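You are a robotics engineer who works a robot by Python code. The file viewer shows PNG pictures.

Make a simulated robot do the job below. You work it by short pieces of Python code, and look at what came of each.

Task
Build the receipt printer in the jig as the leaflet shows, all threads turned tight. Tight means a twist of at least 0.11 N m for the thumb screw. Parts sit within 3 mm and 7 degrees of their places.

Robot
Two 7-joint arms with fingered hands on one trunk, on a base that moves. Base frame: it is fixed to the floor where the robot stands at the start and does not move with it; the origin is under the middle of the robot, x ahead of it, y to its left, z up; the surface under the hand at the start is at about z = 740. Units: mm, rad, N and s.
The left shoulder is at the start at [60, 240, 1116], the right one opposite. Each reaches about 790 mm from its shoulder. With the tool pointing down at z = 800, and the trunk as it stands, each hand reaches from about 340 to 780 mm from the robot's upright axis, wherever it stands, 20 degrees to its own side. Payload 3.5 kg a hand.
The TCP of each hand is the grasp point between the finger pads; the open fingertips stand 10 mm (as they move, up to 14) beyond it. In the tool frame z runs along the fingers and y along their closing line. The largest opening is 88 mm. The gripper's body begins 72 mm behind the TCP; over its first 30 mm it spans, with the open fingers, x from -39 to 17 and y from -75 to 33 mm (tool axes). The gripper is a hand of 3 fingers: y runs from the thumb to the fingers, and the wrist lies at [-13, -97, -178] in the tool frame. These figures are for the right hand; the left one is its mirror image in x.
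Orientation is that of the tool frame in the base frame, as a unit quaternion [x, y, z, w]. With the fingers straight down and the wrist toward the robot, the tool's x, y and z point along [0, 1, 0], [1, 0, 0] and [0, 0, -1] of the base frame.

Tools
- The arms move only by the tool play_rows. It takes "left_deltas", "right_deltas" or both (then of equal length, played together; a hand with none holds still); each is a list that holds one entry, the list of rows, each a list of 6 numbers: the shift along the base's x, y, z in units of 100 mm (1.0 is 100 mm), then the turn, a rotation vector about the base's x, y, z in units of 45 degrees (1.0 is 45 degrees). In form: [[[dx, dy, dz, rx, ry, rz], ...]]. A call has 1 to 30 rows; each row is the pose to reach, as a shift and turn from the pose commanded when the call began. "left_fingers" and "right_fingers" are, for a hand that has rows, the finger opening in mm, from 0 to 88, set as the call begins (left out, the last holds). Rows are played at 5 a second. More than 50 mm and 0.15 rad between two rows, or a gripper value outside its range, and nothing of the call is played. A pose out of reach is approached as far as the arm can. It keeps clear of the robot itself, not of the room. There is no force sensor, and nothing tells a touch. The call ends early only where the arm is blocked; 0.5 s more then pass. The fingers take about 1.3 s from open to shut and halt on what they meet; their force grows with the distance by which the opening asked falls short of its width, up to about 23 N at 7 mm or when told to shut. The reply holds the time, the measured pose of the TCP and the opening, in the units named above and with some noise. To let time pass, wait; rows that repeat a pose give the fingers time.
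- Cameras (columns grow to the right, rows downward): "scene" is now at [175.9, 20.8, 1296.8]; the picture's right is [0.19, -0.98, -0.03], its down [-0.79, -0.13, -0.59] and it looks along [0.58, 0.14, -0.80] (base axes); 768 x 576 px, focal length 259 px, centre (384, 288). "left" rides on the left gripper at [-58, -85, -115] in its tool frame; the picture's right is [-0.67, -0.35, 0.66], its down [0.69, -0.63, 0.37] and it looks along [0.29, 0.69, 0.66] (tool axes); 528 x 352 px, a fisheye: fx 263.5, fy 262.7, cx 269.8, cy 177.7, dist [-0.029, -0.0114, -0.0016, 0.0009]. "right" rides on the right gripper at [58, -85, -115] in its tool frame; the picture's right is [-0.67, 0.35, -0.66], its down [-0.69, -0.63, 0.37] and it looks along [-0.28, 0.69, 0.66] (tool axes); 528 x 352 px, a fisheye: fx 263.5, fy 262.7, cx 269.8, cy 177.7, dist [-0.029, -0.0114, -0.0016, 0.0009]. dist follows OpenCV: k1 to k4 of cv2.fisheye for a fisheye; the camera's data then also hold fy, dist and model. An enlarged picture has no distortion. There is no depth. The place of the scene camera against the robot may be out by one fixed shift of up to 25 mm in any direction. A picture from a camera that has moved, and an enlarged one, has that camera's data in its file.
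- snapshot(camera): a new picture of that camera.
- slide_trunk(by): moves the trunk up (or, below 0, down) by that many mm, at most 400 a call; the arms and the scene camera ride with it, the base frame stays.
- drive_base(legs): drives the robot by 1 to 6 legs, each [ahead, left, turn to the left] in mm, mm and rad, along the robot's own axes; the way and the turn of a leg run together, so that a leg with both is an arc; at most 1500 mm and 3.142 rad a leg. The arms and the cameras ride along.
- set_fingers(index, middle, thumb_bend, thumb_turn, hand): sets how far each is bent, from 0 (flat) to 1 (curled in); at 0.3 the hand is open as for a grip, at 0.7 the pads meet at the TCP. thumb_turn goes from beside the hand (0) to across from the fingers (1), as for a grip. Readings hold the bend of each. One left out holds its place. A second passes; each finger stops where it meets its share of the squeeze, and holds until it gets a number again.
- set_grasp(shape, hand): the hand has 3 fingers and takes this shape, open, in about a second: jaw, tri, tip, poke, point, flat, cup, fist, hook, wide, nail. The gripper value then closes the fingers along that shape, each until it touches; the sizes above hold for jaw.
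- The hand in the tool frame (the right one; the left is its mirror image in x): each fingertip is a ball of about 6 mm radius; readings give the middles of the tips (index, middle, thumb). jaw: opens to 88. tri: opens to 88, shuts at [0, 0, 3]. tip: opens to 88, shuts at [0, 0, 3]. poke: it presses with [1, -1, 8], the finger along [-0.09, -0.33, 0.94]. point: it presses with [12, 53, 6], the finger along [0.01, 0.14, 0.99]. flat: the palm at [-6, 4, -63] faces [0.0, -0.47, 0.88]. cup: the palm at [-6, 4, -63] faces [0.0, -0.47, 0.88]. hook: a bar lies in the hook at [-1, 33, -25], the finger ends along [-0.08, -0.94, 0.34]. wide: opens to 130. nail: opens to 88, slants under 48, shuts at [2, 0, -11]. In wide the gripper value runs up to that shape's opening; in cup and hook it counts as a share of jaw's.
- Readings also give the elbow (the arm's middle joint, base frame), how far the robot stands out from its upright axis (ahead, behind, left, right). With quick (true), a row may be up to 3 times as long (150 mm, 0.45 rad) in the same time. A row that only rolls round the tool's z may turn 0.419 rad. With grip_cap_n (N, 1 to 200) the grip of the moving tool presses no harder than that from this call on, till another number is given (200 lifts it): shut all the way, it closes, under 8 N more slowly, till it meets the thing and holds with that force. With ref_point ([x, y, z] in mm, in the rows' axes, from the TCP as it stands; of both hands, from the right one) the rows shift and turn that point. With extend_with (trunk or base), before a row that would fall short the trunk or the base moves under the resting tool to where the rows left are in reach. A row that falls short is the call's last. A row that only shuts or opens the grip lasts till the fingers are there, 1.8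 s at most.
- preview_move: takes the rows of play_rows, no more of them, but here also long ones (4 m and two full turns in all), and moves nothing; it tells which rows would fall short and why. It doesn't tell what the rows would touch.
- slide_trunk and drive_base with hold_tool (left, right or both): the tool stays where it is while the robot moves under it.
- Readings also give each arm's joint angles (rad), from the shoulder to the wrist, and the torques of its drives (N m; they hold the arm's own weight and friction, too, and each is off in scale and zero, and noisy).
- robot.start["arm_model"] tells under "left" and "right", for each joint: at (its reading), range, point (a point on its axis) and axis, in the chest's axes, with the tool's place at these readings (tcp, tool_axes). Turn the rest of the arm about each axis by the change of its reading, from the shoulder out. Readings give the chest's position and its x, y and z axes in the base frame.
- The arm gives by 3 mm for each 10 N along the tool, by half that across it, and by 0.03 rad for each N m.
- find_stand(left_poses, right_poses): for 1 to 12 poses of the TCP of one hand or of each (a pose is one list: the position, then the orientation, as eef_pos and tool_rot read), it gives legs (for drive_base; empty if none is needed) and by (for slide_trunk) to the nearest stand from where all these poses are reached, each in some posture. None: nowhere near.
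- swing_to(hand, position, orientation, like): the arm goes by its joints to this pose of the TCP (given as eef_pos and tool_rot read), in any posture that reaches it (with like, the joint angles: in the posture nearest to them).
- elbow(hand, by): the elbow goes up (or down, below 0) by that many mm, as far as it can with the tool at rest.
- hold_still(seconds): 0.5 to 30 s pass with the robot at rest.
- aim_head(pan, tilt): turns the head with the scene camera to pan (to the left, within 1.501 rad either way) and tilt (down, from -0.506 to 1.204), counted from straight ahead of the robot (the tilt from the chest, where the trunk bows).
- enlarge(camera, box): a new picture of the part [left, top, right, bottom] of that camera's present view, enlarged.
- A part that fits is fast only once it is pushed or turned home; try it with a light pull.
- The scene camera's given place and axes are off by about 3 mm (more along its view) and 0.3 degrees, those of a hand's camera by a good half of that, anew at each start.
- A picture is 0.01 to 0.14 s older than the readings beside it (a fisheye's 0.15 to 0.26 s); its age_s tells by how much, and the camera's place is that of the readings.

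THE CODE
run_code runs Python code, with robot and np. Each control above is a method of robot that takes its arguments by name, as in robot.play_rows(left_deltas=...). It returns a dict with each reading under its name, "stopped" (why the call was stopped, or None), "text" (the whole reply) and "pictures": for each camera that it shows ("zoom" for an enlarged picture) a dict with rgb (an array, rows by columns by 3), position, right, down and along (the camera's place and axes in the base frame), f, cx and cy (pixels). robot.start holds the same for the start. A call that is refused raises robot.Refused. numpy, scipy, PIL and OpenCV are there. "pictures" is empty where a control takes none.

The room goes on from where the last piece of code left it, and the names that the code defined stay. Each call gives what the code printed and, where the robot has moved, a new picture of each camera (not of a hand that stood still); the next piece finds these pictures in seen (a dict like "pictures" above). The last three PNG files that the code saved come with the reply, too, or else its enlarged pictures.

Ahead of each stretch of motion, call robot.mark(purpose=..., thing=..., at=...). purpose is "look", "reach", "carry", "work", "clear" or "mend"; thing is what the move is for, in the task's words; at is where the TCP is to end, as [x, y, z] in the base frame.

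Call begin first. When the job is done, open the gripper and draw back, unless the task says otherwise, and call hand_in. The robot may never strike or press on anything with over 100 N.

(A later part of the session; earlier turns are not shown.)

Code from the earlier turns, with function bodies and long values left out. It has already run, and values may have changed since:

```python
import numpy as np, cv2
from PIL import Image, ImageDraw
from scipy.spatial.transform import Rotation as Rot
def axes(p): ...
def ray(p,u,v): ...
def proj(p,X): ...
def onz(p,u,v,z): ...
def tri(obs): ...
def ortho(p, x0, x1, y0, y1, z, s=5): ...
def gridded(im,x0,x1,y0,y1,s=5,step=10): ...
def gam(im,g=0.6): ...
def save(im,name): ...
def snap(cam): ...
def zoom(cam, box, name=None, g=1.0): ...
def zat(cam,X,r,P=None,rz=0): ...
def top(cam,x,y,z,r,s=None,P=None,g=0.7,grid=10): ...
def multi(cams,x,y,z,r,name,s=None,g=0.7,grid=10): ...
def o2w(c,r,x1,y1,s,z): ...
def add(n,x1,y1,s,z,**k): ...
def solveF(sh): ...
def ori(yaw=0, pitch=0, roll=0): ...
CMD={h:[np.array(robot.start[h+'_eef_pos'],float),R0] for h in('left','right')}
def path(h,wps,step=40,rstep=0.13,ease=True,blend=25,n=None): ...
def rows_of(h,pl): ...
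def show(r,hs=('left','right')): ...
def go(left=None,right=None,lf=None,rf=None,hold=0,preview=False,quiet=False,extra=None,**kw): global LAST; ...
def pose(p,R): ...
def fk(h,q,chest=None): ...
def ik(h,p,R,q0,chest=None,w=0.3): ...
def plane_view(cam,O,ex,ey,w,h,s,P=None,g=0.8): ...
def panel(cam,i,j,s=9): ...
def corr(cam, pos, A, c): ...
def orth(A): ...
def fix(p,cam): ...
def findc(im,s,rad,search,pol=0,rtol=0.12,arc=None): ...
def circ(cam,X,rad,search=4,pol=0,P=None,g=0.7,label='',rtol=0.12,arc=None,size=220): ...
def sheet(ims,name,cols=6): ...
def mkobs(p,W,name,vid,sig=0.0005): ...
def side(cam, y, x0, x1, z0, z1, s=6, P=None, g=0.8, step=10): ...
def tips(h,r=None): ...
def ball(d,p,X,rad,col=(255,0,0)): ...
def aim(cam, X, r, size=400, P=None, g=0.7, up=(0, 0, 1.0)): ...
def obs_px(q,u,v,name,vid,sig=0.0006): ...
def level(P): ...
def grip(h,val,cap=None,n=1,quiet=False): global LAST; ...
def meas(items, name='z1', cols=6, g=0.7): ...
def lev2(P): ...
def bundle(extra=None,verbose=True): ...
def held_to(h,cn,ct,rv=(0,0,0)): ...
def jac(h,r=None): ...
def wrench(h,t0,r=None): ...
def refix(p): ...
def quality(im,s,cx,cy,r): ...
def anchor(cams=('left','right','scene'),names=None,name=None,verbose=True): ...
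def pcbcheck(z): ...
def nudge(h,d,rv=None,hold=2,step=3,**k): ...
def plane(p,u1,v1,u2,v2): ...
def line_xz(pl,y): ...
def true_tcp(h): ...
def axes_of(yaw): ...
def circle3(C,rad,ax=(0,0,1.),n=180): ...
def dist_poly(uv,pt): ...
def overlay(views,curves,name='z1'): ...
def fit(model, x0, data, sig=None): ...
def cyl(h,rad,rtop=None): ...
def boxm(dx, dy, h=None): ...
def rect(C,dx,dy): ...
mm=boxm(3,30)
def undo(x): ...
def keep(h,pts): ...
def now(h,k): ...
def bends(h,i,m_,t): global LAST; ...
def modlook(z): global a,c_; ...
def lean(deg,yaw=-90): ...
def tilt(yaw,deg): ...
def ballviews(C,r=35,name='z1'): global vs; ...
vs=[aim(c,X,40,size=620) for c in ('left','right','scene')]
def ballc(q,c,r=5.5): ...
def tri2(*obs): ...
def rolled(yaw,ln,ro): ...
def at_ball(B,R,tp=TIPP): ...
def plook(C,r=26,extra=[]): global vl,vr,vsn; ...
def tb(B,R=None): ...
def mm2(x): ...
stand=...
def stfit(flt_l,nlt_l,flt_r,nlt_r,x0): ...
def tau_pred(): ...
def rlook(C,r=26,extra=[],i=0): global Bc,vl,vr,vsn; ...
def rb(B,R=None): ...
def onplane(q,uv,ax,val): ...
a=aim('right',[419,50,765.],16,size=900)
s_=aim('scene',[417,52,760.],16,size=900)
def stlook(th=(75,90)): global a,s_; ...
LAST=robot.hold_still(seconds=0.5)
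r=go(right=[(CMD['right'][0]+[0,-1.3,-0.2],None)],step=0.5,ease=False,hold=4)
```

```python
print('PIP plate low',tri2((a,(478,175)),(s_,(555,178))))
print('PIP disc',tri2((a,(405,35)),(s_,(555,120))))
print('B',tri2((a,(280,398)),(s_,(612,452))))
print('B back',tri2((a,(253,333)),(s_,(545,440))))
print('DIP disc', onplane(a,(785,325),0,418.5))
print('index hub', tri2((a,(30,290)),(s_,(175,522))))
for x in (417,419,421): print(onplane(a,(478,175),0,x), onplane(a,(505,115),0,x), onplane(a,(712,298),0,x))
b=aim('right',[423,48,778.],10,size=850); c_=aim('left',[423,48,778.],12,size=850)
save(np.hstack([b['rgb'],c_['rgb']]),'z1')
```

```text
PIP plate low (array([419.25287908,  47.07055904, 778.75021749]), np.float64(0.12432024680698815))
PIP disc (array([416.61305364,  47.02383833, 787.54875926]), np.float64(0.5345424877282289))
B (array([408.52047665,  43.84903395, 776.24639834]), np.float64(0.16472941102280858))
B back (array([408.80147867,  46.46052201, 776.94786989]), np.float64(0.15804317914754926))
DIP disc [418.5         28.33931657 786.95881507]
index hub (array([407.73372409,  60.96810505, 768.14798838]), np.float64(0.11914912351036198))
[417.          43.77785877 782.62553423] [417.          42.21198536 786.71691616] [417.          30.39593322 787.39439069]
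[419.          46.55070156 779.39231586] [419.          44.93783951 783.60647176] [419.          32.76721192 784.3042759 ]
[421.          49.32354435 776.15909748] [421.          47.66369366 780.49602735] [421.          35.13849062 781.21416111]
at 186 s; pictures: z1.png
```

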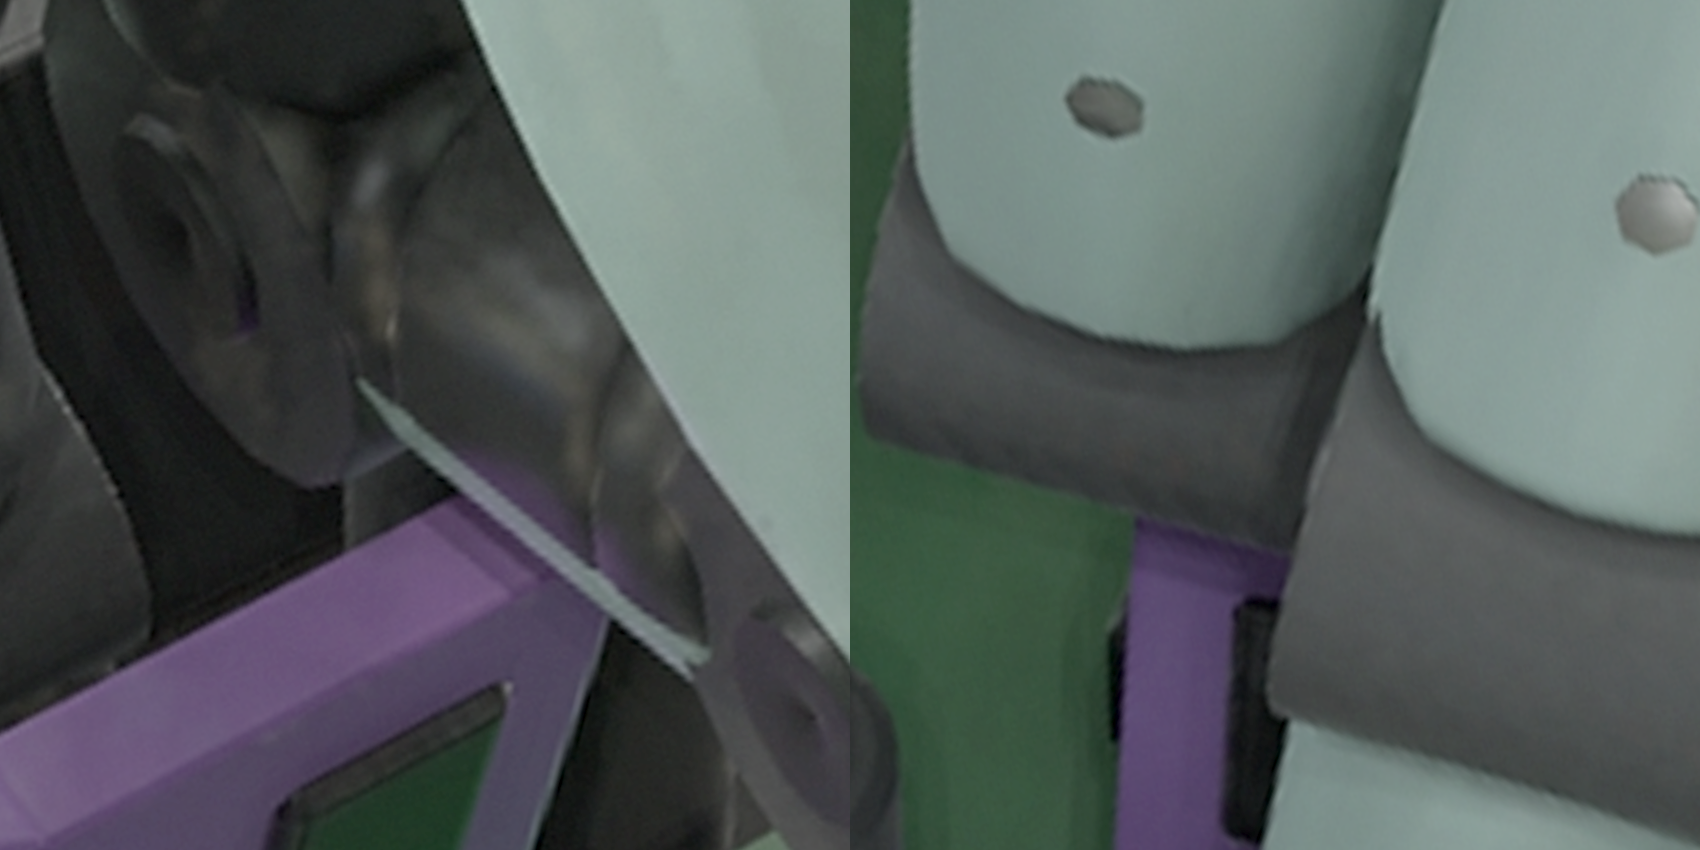

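```python
r=go(right=[(CMD['right'][0]+[0,0.2,-1.2],None)],step=0.4,ease=False,hold=4)
print(r['right_joint torques'],r['right_bend'])
stlook((85,90))
```

```text
right t 187.6 pos [415.4  20.  763.1] err [0.3 1.4 0.8] rot err [0.17 0.01 0.01] open 67.7 tips [[0.1, 40.4, 3.5], [-7.7, -2.7, -39.3], [0.1, -40.2, 3.2]]
[13.48, 4.34, 2.3, -1.86, -0.11, 0.29, -0.27] [0.39, 0.93, 0.38, 1.0]
at 188 s; pictures: scene, z1.png
```

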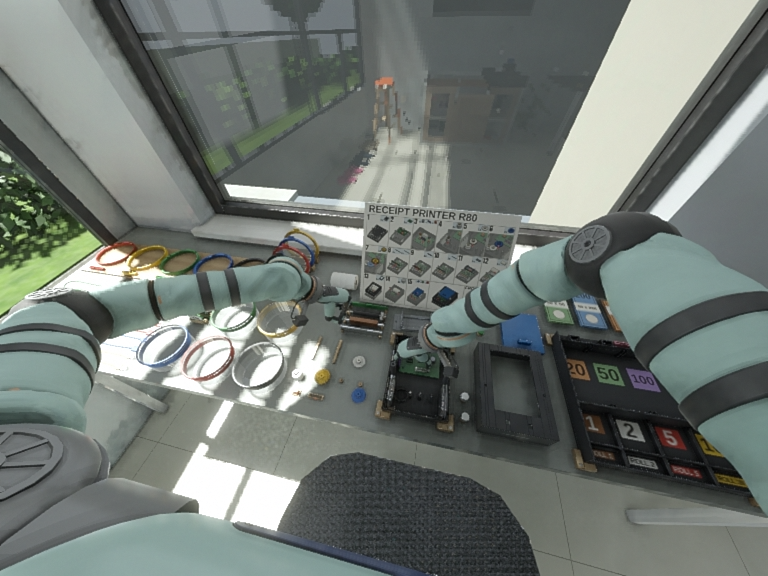

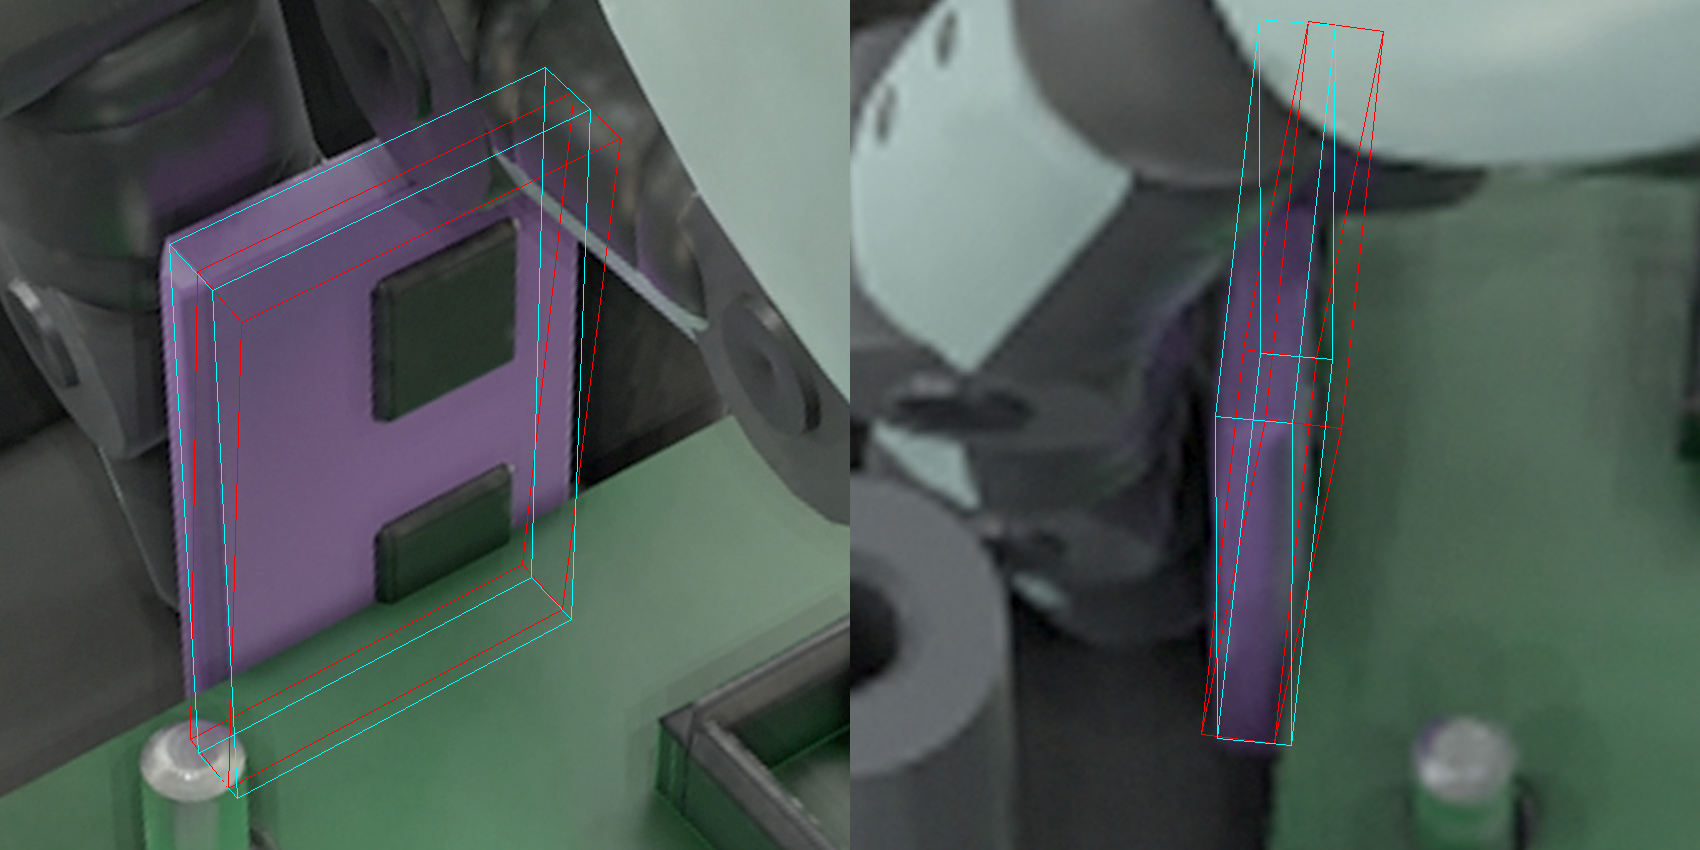

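```python
robot.mark(purpose="mend",thing="purple module",at=list(CMD['right'][0].round()))
r=grip('right',78,n=3)
stlook((85,90))
```

```text
right t 188.9 pos [415.2  18.1 762. ] err [ 0.1 -0.5 -0.3] rot err [0.05 0.01 0.01] open 77.6 tips [[0.0, 43.7, 2.8], [-7.7, -2.7, -39.3], [-0.3, -45.7, 2.7]]
at 189 s; pictures: scene, right, z1.png
```

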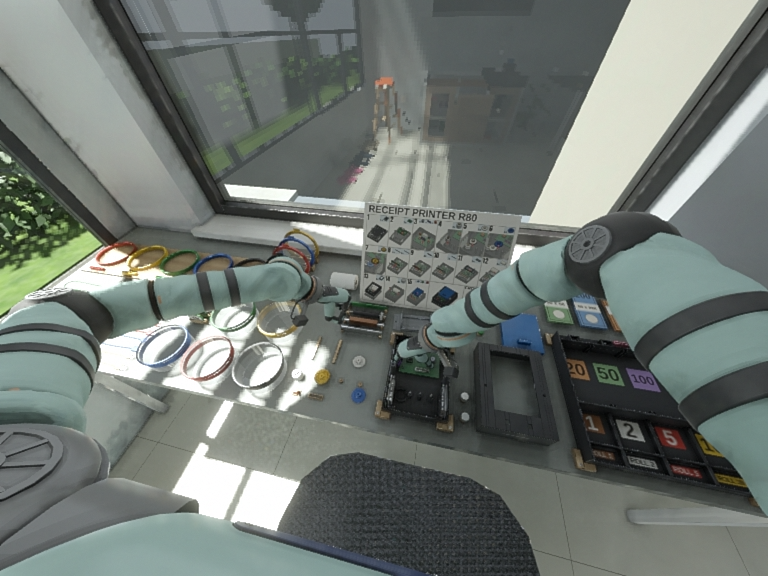

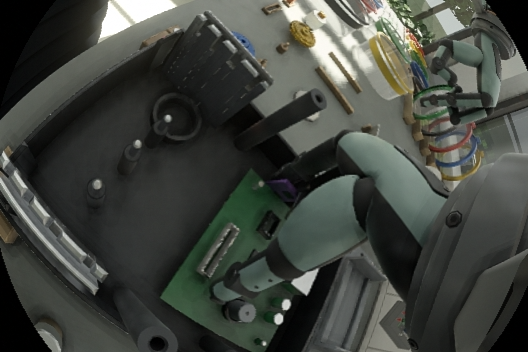

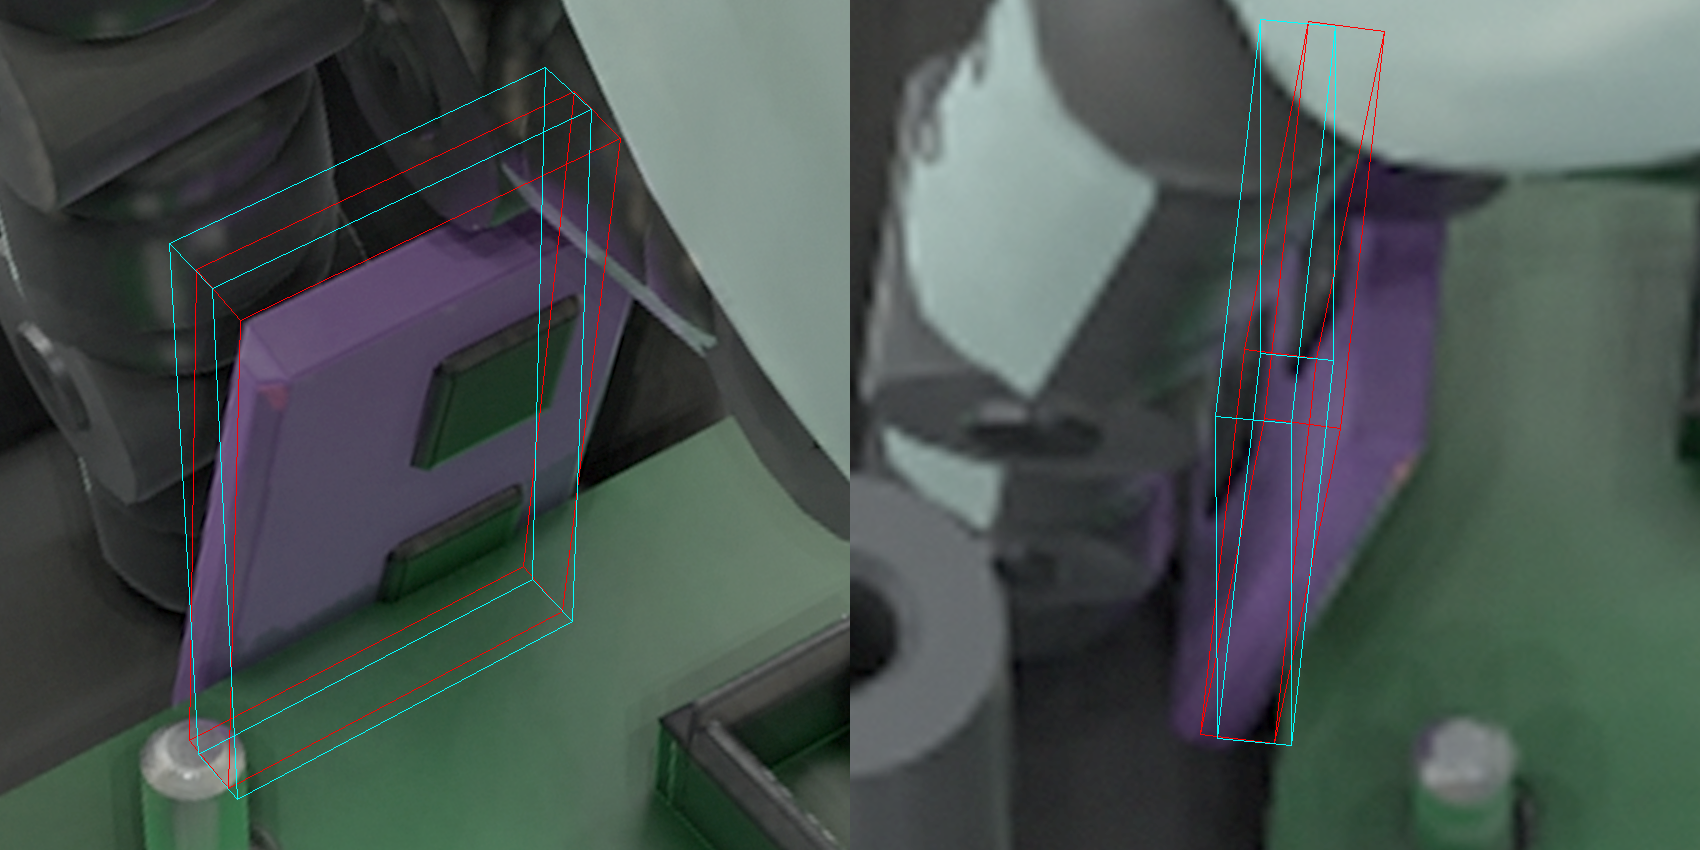

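```python
print('B',tri2((a,(268,383)),(s_,(572,452))))
print('index distal disc',tri2((a,(52,378)),(s_,(178,565))))
print('PIP plate low',tri2((a,(480,228)),(s_,(570,218))))
print(LAST['right_joint torques'],LAST['right_bend'],true_tcp('right'))
b=aim('right',[417,58,765.],28,size=620); c_=aim('left',[421,52,772.],16,size=620); d_=aim('scene',[415,56,753.],11,size=620,g=0.5)
save(np.hstack([b['rgb'],c_['rgb'],d_['rgb']]),'z1')
```

```text
B (array([408.96909497,  45.43248275, 775.09974724]), np.float64(0.12192340065727637))
index distal disc (array([408.37562182,  60.97549828, 762.79938924]), np.float64(0.12696966065384194))
PIP plate low (array([418.79174152,  46.39975456, 776.52701579]), np.float64(0.22595496921648156))
[14.05, 3.47, 3.64, -1.9, -0.09, 0.05, -0.21] [0.35, 0.93, 0.33, 0.98] [415.11328514  20.35493077 761.52061113]
at 189 s; pictures: z1.png
```

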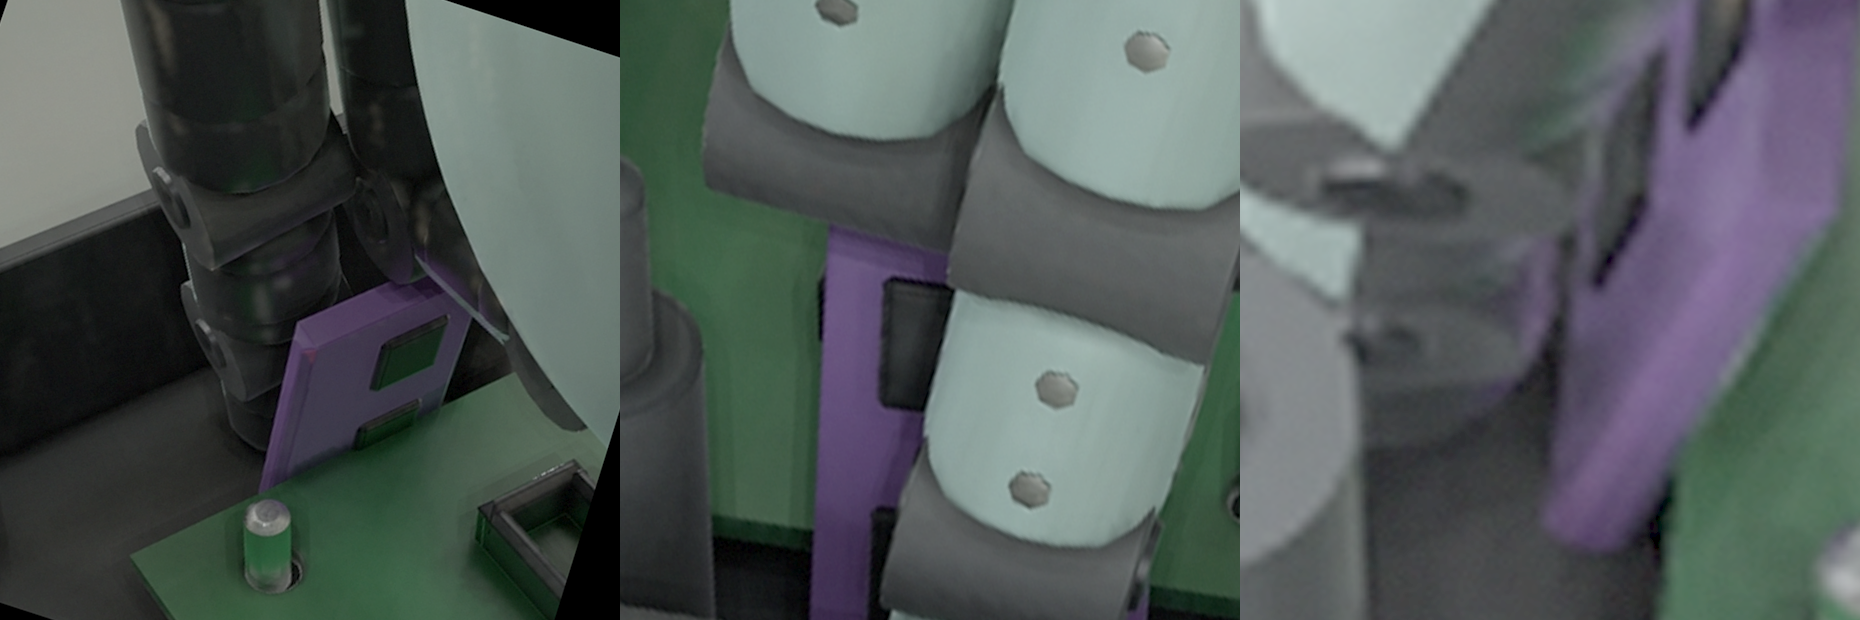

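```python
p=CMD['right'][0]
robot.mark(purpose="mend",thing="purple module",at=list((p+[0,2,34]).round()))
r=go(right=[(p+[0,1.8,2.5],None),(p+[0,2,6],None)],step=1.2,blend=0,ease=False,quiet=True)
r=go(right=[(p+[0,2,34],None)],step=8,hold=2)
stlook((77,90))
```

```text
right t 191.8 pos [415.7  20.3 797. ] err [ 0.6 -0.3  0.7] rot err [0.05 0.01 0.01] open 76.7 tips [[-0.6, 45.3, 3.2], [-7.7, -2.7, -39.3], [-0.3, -45.7, 2.7]]
at 192 s; pictures: scene, right, z1.png
```

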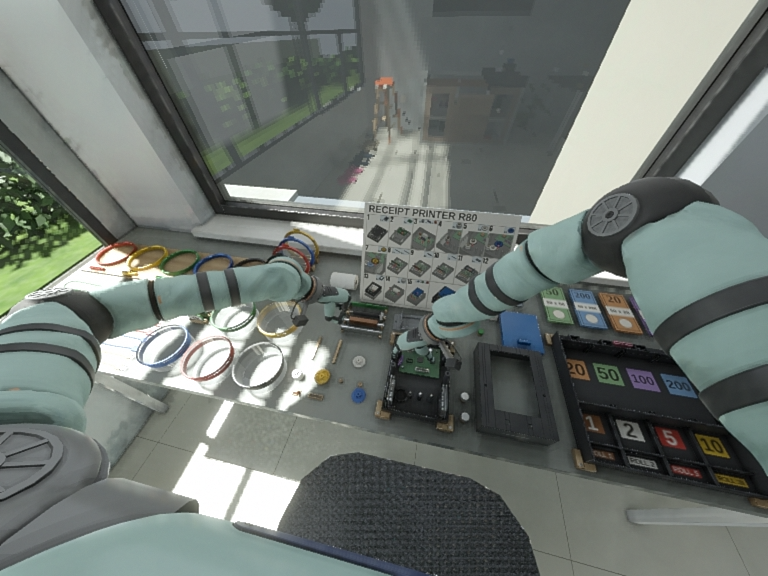

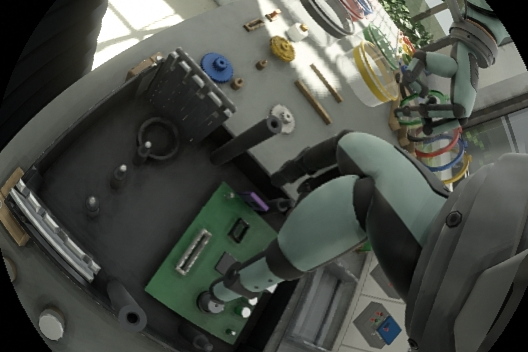

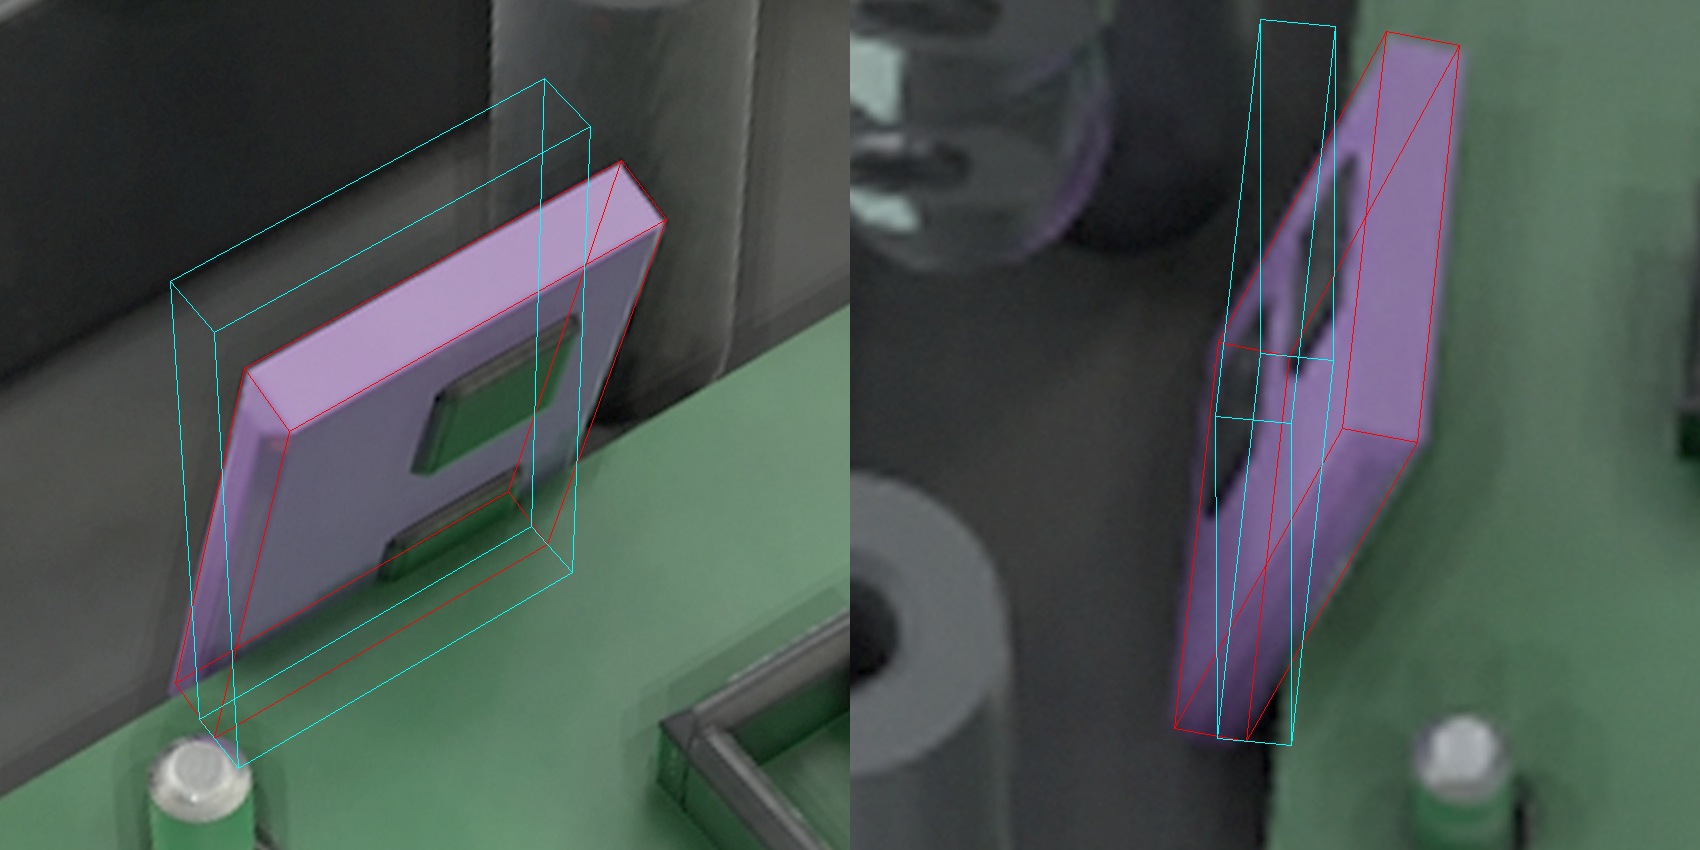

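```python
RPn=tilt(90,6); MID=np.array([0.2,-0.3,3.5])
def rm(C,R=None): return at_ball(np.array(C,float),R if R is not None else CMD['right'][1],MID)
robot.mark(purpose="mend",thing="purple module",at=[422,48,772])
r=go(right=[rm((422.6,46.8,785),RPn)],rf=15,step=7,rstep=0.06,hold=4)
def pinlook(C,r=20,extra=[],h='right',cams=('left','scene','right')):
    global vs
    anchor(cams,verbose=False)
    vs=[aim(c,C,r,size=620) for c in cams]
    R=CMD[h][1]; T=np.array(LAST[h+'_fingertips']); Bs=[CMD[h][0]+R.apply(T[i]) for i in (0,2)]
    print('cmd balls',np.round(Bs,1),'true tcp - cmd',(true_tcp(h)-CMD[h][0]).round(1))
    ims=[]
    for q in vs:
        I=Image.fromarray(q['rgb']); d=ImageDraw.Draw(I)
        for cv,col in [(ballc(q,b),'yellow') for b in Bs]+extra: d.line([tuple(u) for u in proj(q,cv)],fill=col)
        ims.append(np.array(I))
    save(np.hstack(ims),'z1')
pinlook([421,48,776],24,[(mm(stand(77,409.5))['wire'],'red')])
```

```text
right t 193.9 pos [424.   46.5 788.9] err [ 1.2 -0.2  0.4] rot err [-0.04  0.24 -0.22] open 13.9 tips [[0.1, 12.6, 2.6], [-7.7, -2.7, -39.3], [0.5, -13.6, 3.2]]
cmd balls [[422.7  59.5 787.2]
 [422.3  33.5 783.9]] true tcp - cmd [0.1 0.5 0.6]
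at 194 s; pictures: scene, right, z1.png
```

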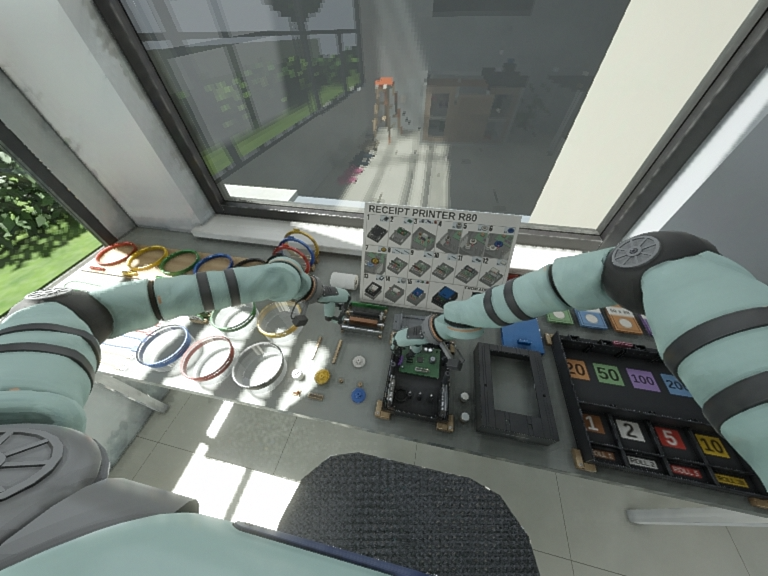

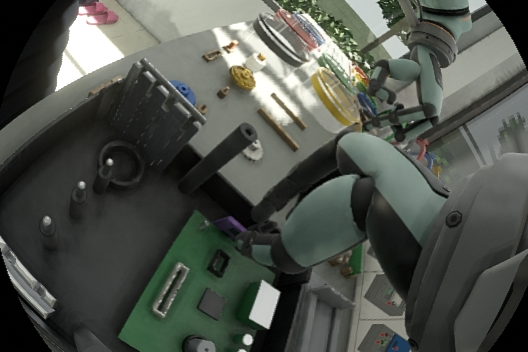

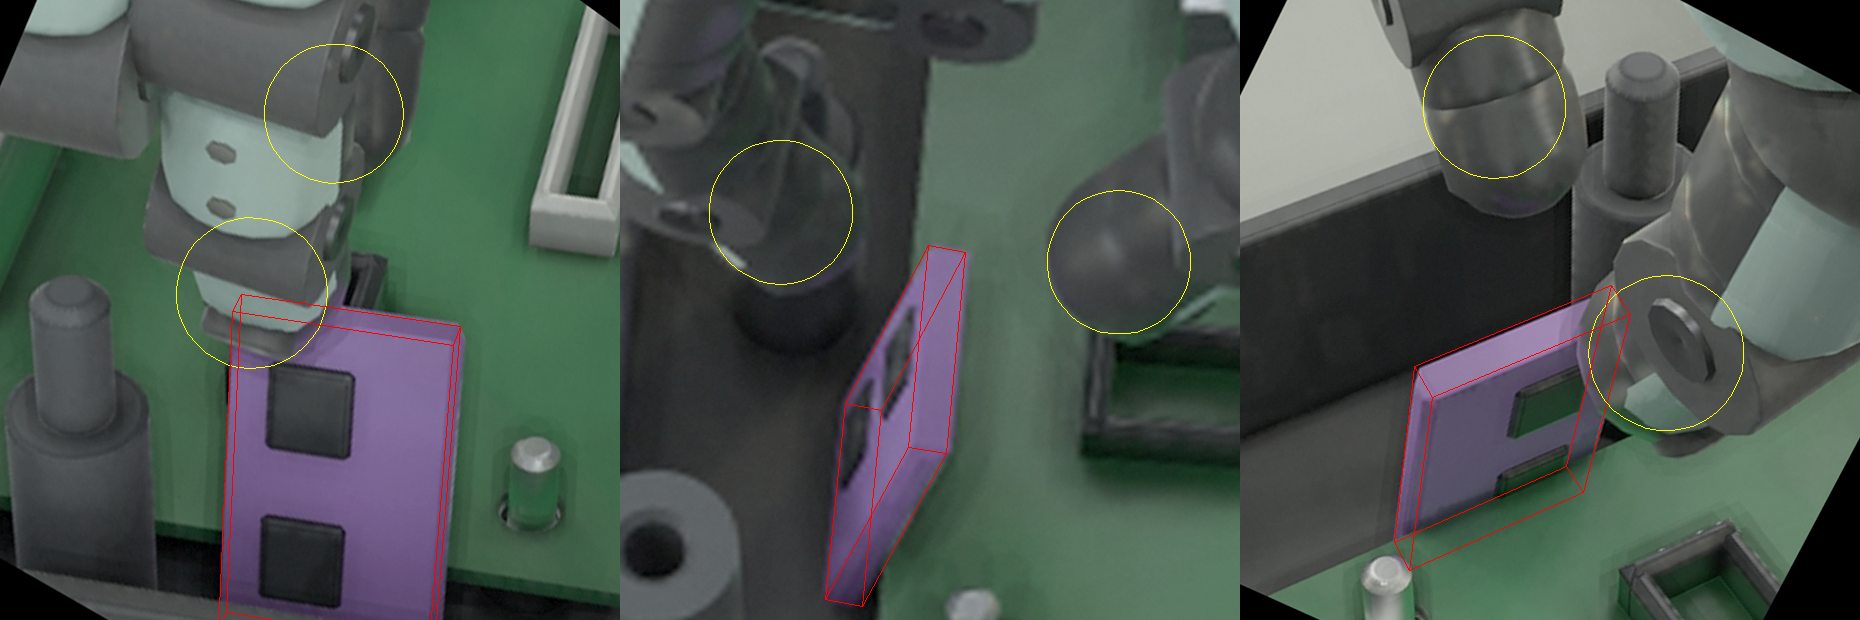

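```python
p=CMD['right'][0]
robot.mark(purpose="mend",thing="purple module",at=list((p+[-0.4,2.2,-15.8]).round()))
r=go(right=[(p+[-0.4,2.2,-15.8],None)],step=4,hold=1)
r=grip('right',0,cap=5,n=3)
pinlook([420,49,766],22,[(mm(stand(77,409.5))['wire'],'red')])
```

```text
right t 195.4 pos [423.4  47.5 772.1] err [ 1.  -1.4 -0.6] rot err [-0.04  0.24 -0.22] open 13.6 tips [[0.1, 12.6, 2.6], [-7.7, -2.7, -39.3], [0.5, -13.6, 3.2]]
right t 196.9 pos [423.4  47.6 772.1] err [ 1.  -1.3 -0.6] rot err [-0.04  0.24 -0.22] open 0.0 tips [[0.8, 6.9, 3.9], [-7.5, -3.7, -44.5], [-0.1, -4.5, 1.7]]
cmd balls [[421.6  56.2 769.6]
 [422.5  44.6 770.6]] true tcp - cmd [ 2.3 -1.3 -0.5]
at 197 s; pictures: scene, right, z1.png
```

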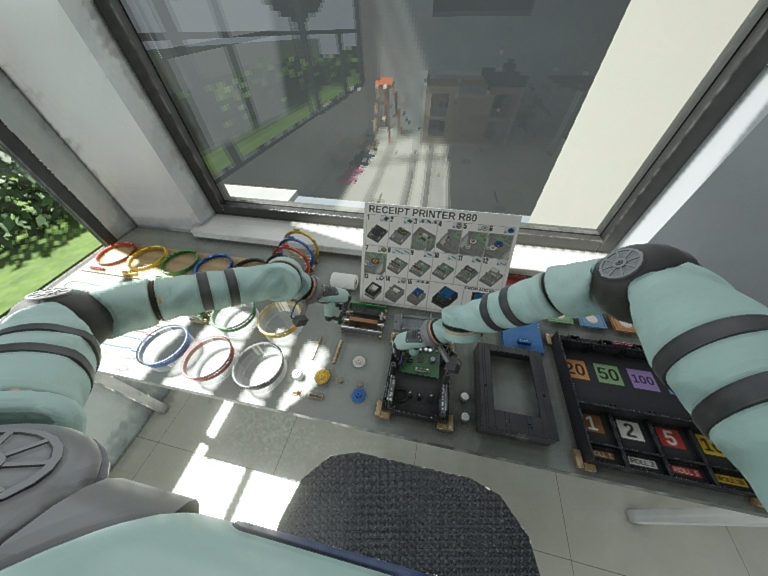

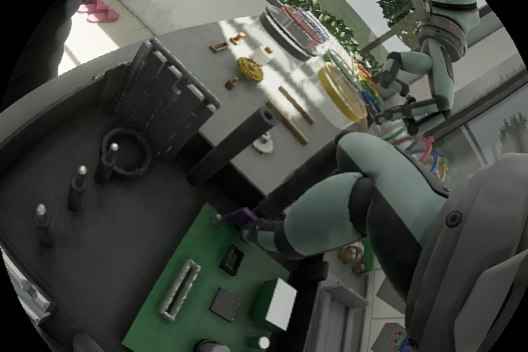

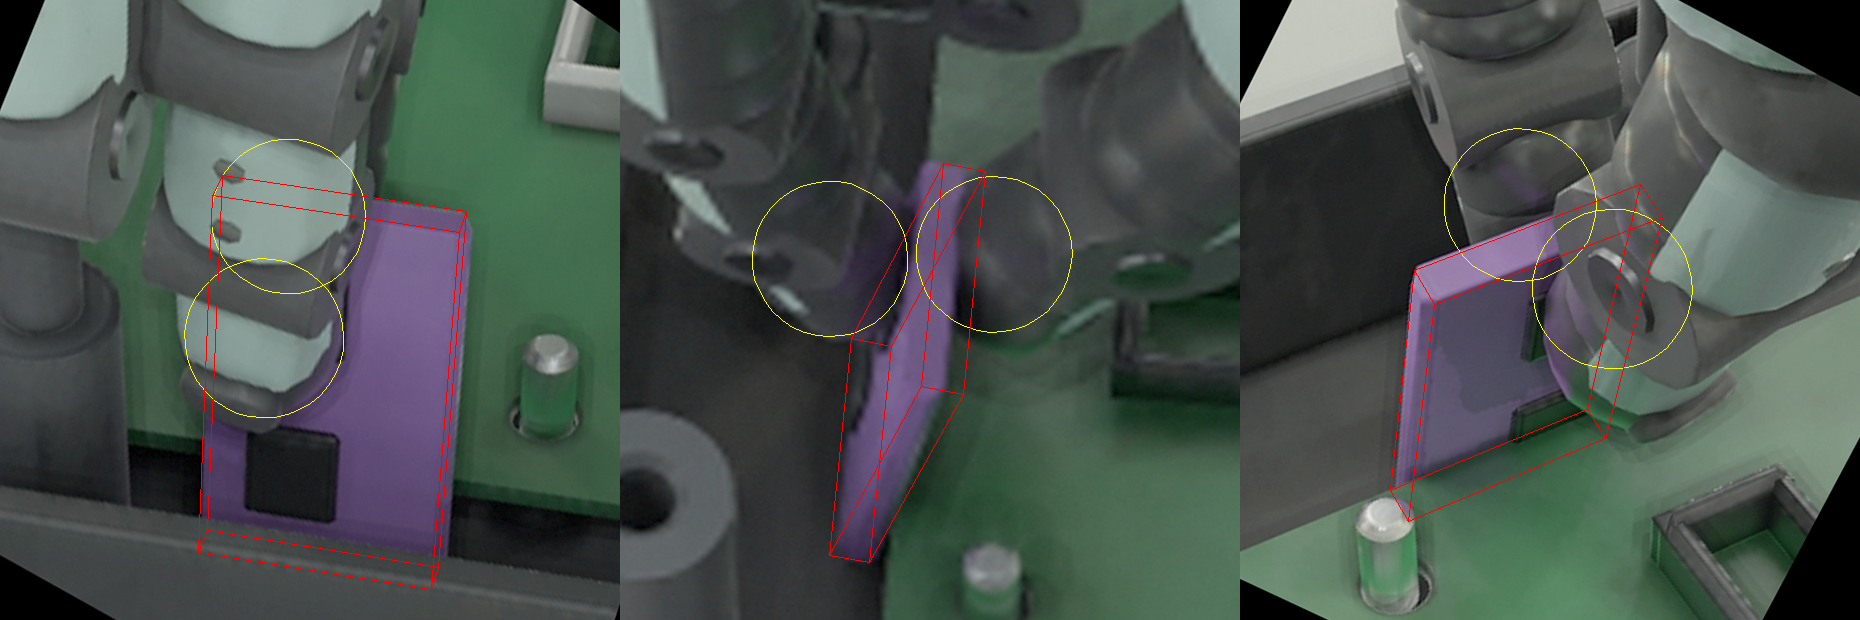

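```python
im,_=top('left',460,70,769,32,s=12); im2,_=top('scene',460,70,769,32,s=12)
save(np.hstack([im,im2]),'z1')
```

```text
at 197 s; pictures: z1.png
```

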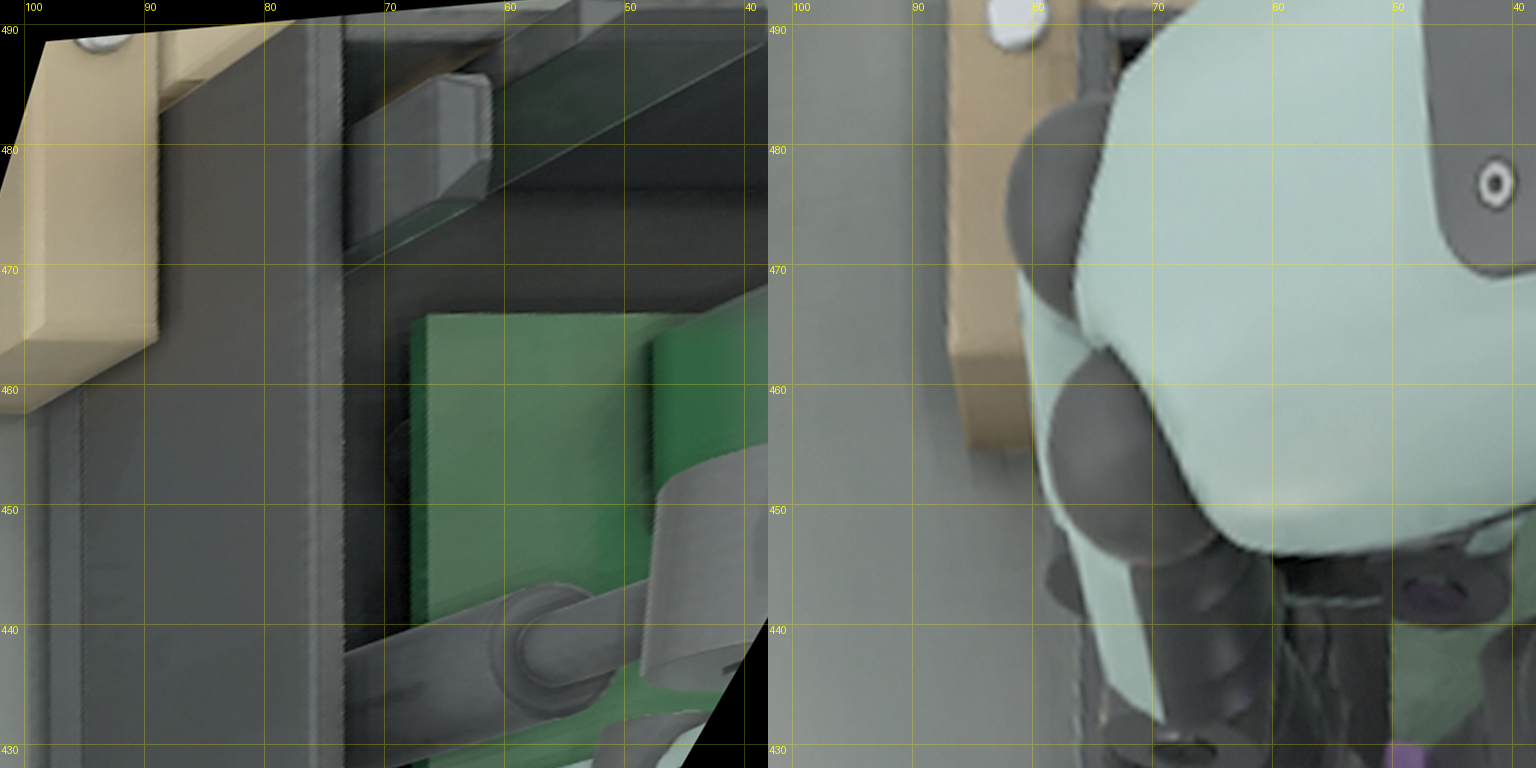

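```python
QT=np.array([0.3,0.3,4.6])   # pinch point in the tool frame
def rq(C,R): return at_ball(np.array(C,float),R,QT)
p=CMD['right'][0]
W=[(p+[0,-1.5,20],None),rq((428,46,814),ori(70)),rq((455,50,812),ori(10)),rq((455,55,788),ori(0))]
W2=[rq((455,72,786.5),ori(0)),rq((455,84,785),ori(0)),rq((455,87,782),ori(0))]
r=go(right=W+W2,preview=True)
if 'every row is in reach' in r['text']:
    robot.mark(purpose="mend",thing="purple module",at=list(W[-1][0].round()))
    go(right=[(p+[0,-0.5,6],None)],step=3,ease=False,quiet=True)
    r=go(right=W,step=25,blend=8,hold=3)
    pinlook([455,60,778],26)
```

```text
15 every row is in reach
right fingertips at the last pose, as now bent (base frame): [[463.0, 87.0, 783.0], [453.0, 79.0, 831.0], [451.0, 86.0, 785.0]]
right t 201.6 pos [456.2  55.4 793.3] err [1.5 0.7 0.7] rot err [-0.32  0.16  0.16] open 0.0 tips [[1.2, 6.6, 3.1], [-7.4, -2.0, -47.8], [-0.1, -4.5, 1.7]]
cmd balls [[461.3  55.9 789.5]
 [450.2  54.6 790.9]] true tcp - cmd [1.4 2.  0.7]
at 202 s; pictures: scene, right, z1.png
```

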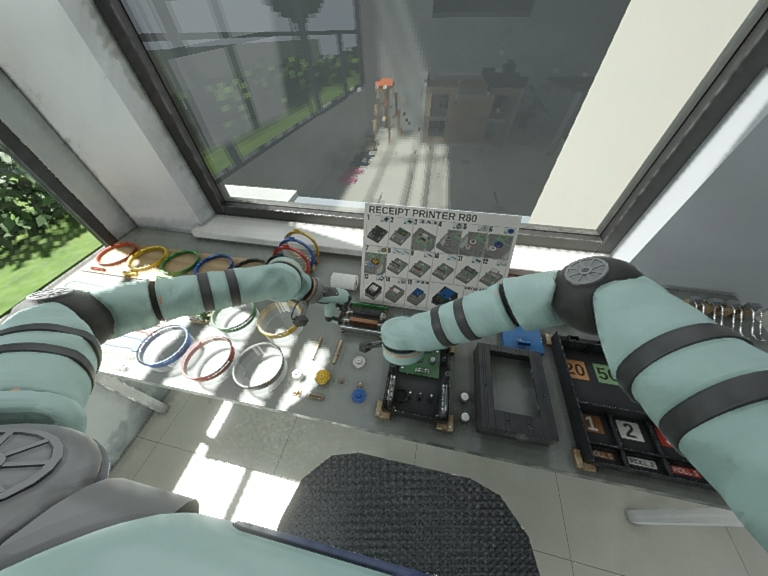

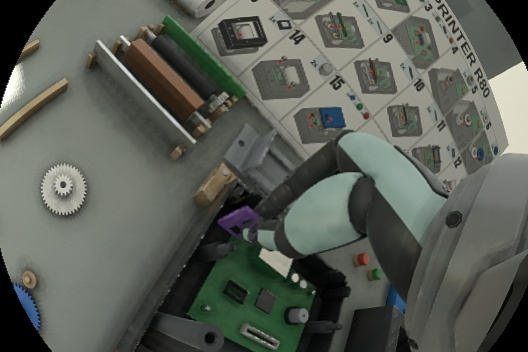

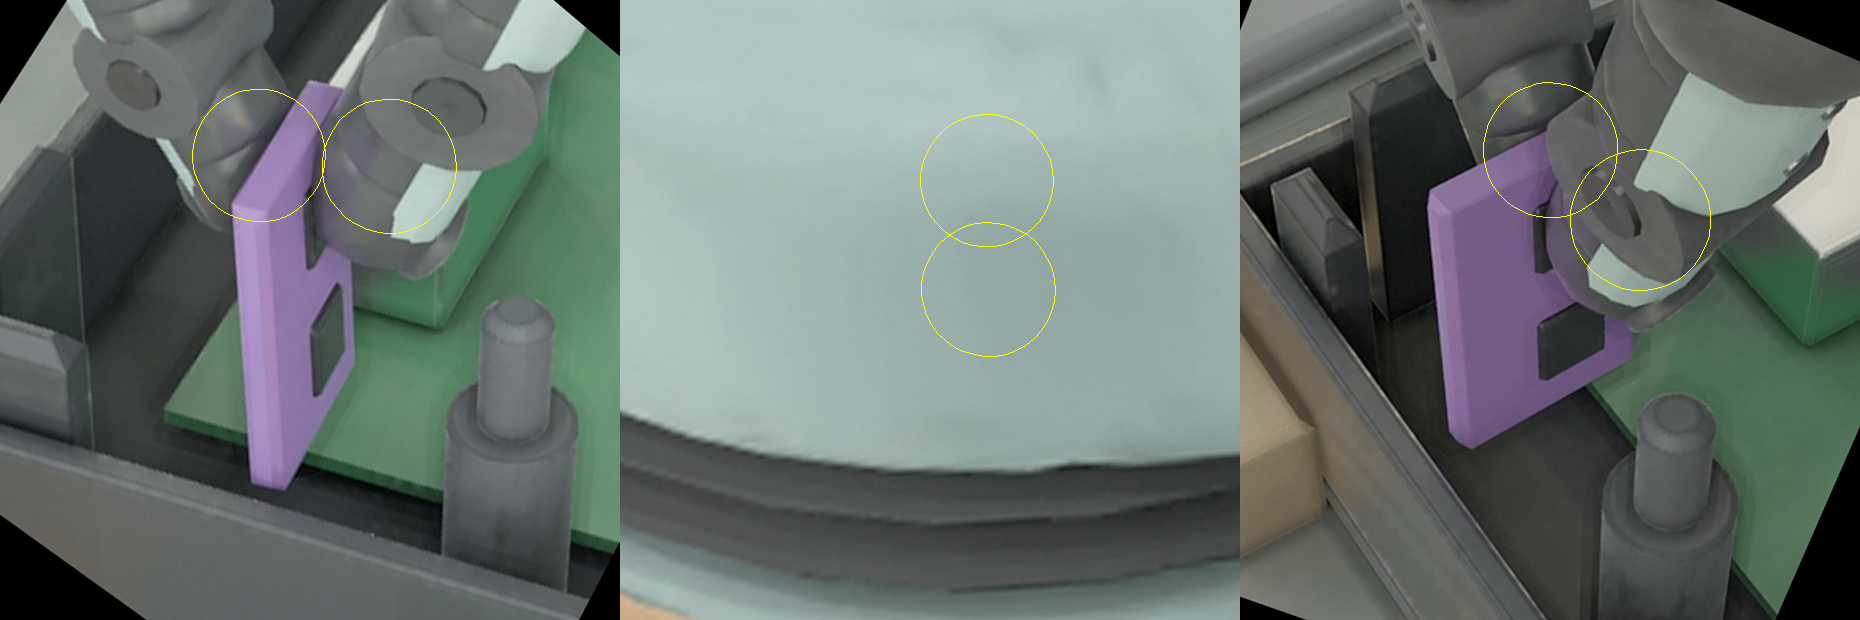

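```python
L_,R_=vs[0],vs[2]
l=np.array([0,0,1.]); u=np.array([0,-1.,0]); n=np.cross(l,u)
x0=np.r_[455,68,780,np.degrees(Rot.from_matrix(np.array([n,l,u]).T).as_rotvec()),17.5]
data=[(L_,'flb',[(232,205)]),(L_,'nlb',[(266,210)]),(L_,'flt',[(308,82)]),(L_,'frb',[(249,485)]),(L_,'nrb',[(285,491)]),(L_,'nrt',[(355,362)]),(R_,'flb',[(185,191)]),(R_,'nrb',[(228,451)]),(R_,'nrt',[(392,355)])]
XH=fit(mm,x0,data,sig=np.array([20,20,20,30,30,30,0.05]))
M0=mm(XH); print({k:np.round(v,1) for k,v in M0.items() if len(k)==3})
Rm=Rot.from_rotvec(np.radians(XH[3:6])); print('n,l,u',Rm.as_matrix().T.round(2))
print('thumb ball',tri2((L_,(385,200)),(R_,(378,240))))
```

```text
fit [455.64  69.31 780.65  90.28   4.07  -0.08  17.5 ] res px [-2. -1. -1.  1.  0. -3.  1. -2. -2. -0. -1. -1.  1.  4.  1.  3. -1.  6.  0.  0.  0.  0.  0. -0.  0.]
{'nlb': array([454.8,  69.2, 795.7]), 'nlt': array([455.6,  51.7, 795.6]), 'nrb': array([453.4,  69.3, 765.7]), 'nrt': array([454.2,  51.8, 765.6]), 'flb': array([457.8,  69.3, 795.6]), 'flt': array([458.6,  51.8, 795.5]), 'frb': array([456.4,  69.4, 765.6]), 'frt': array([457.2,  52. , 765.5])}
n,l,u [[ 1.    0.04 -0.05]
 [ 0.05 -0.    1.  ]
 [ 0.04 -1.   -0.01]]
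thumb ball (array([449.93724953,  56.75747728, 789.48836334]), np.float64(0.420589483624581))
at 202 s; pictures: none, as the robot has not moved
```

```python
OQ=np.array([1.3,1.7,1.0])
W2=[rq(np.array(c)-OQ,ori(0)) for c in [(456.3,60.5,787),(456.3,72,786.3),(456.3,84,785),(456.3,88,782.2)]]
robot.mark(purpose="mend",thing="purple module",at=list(W2[-1][0].round()))
r=go(right=W2,step=2.5,blend=2,hold=3)
pinlook([456,80,778],26,cams=('left','right'))
```

```text
right t 205.7 pos [456.   84.7 785.8] err [ 1.3 -1.3 -0. ] rot err [-0.32  0.16  0.16] open 1.4 tips [[0.8, 5.2, 3.0], [-7.4, -2.0, -47.8], [-0.1, -4.5, 1.7]]
cmd balls [[459.9  86.8 782.8]
 [450.2  85.9 784.1]] true tcp - cmd [ 2.  -0.9  0.2]
at 206 s; pictures: scene, right, z1.png
```

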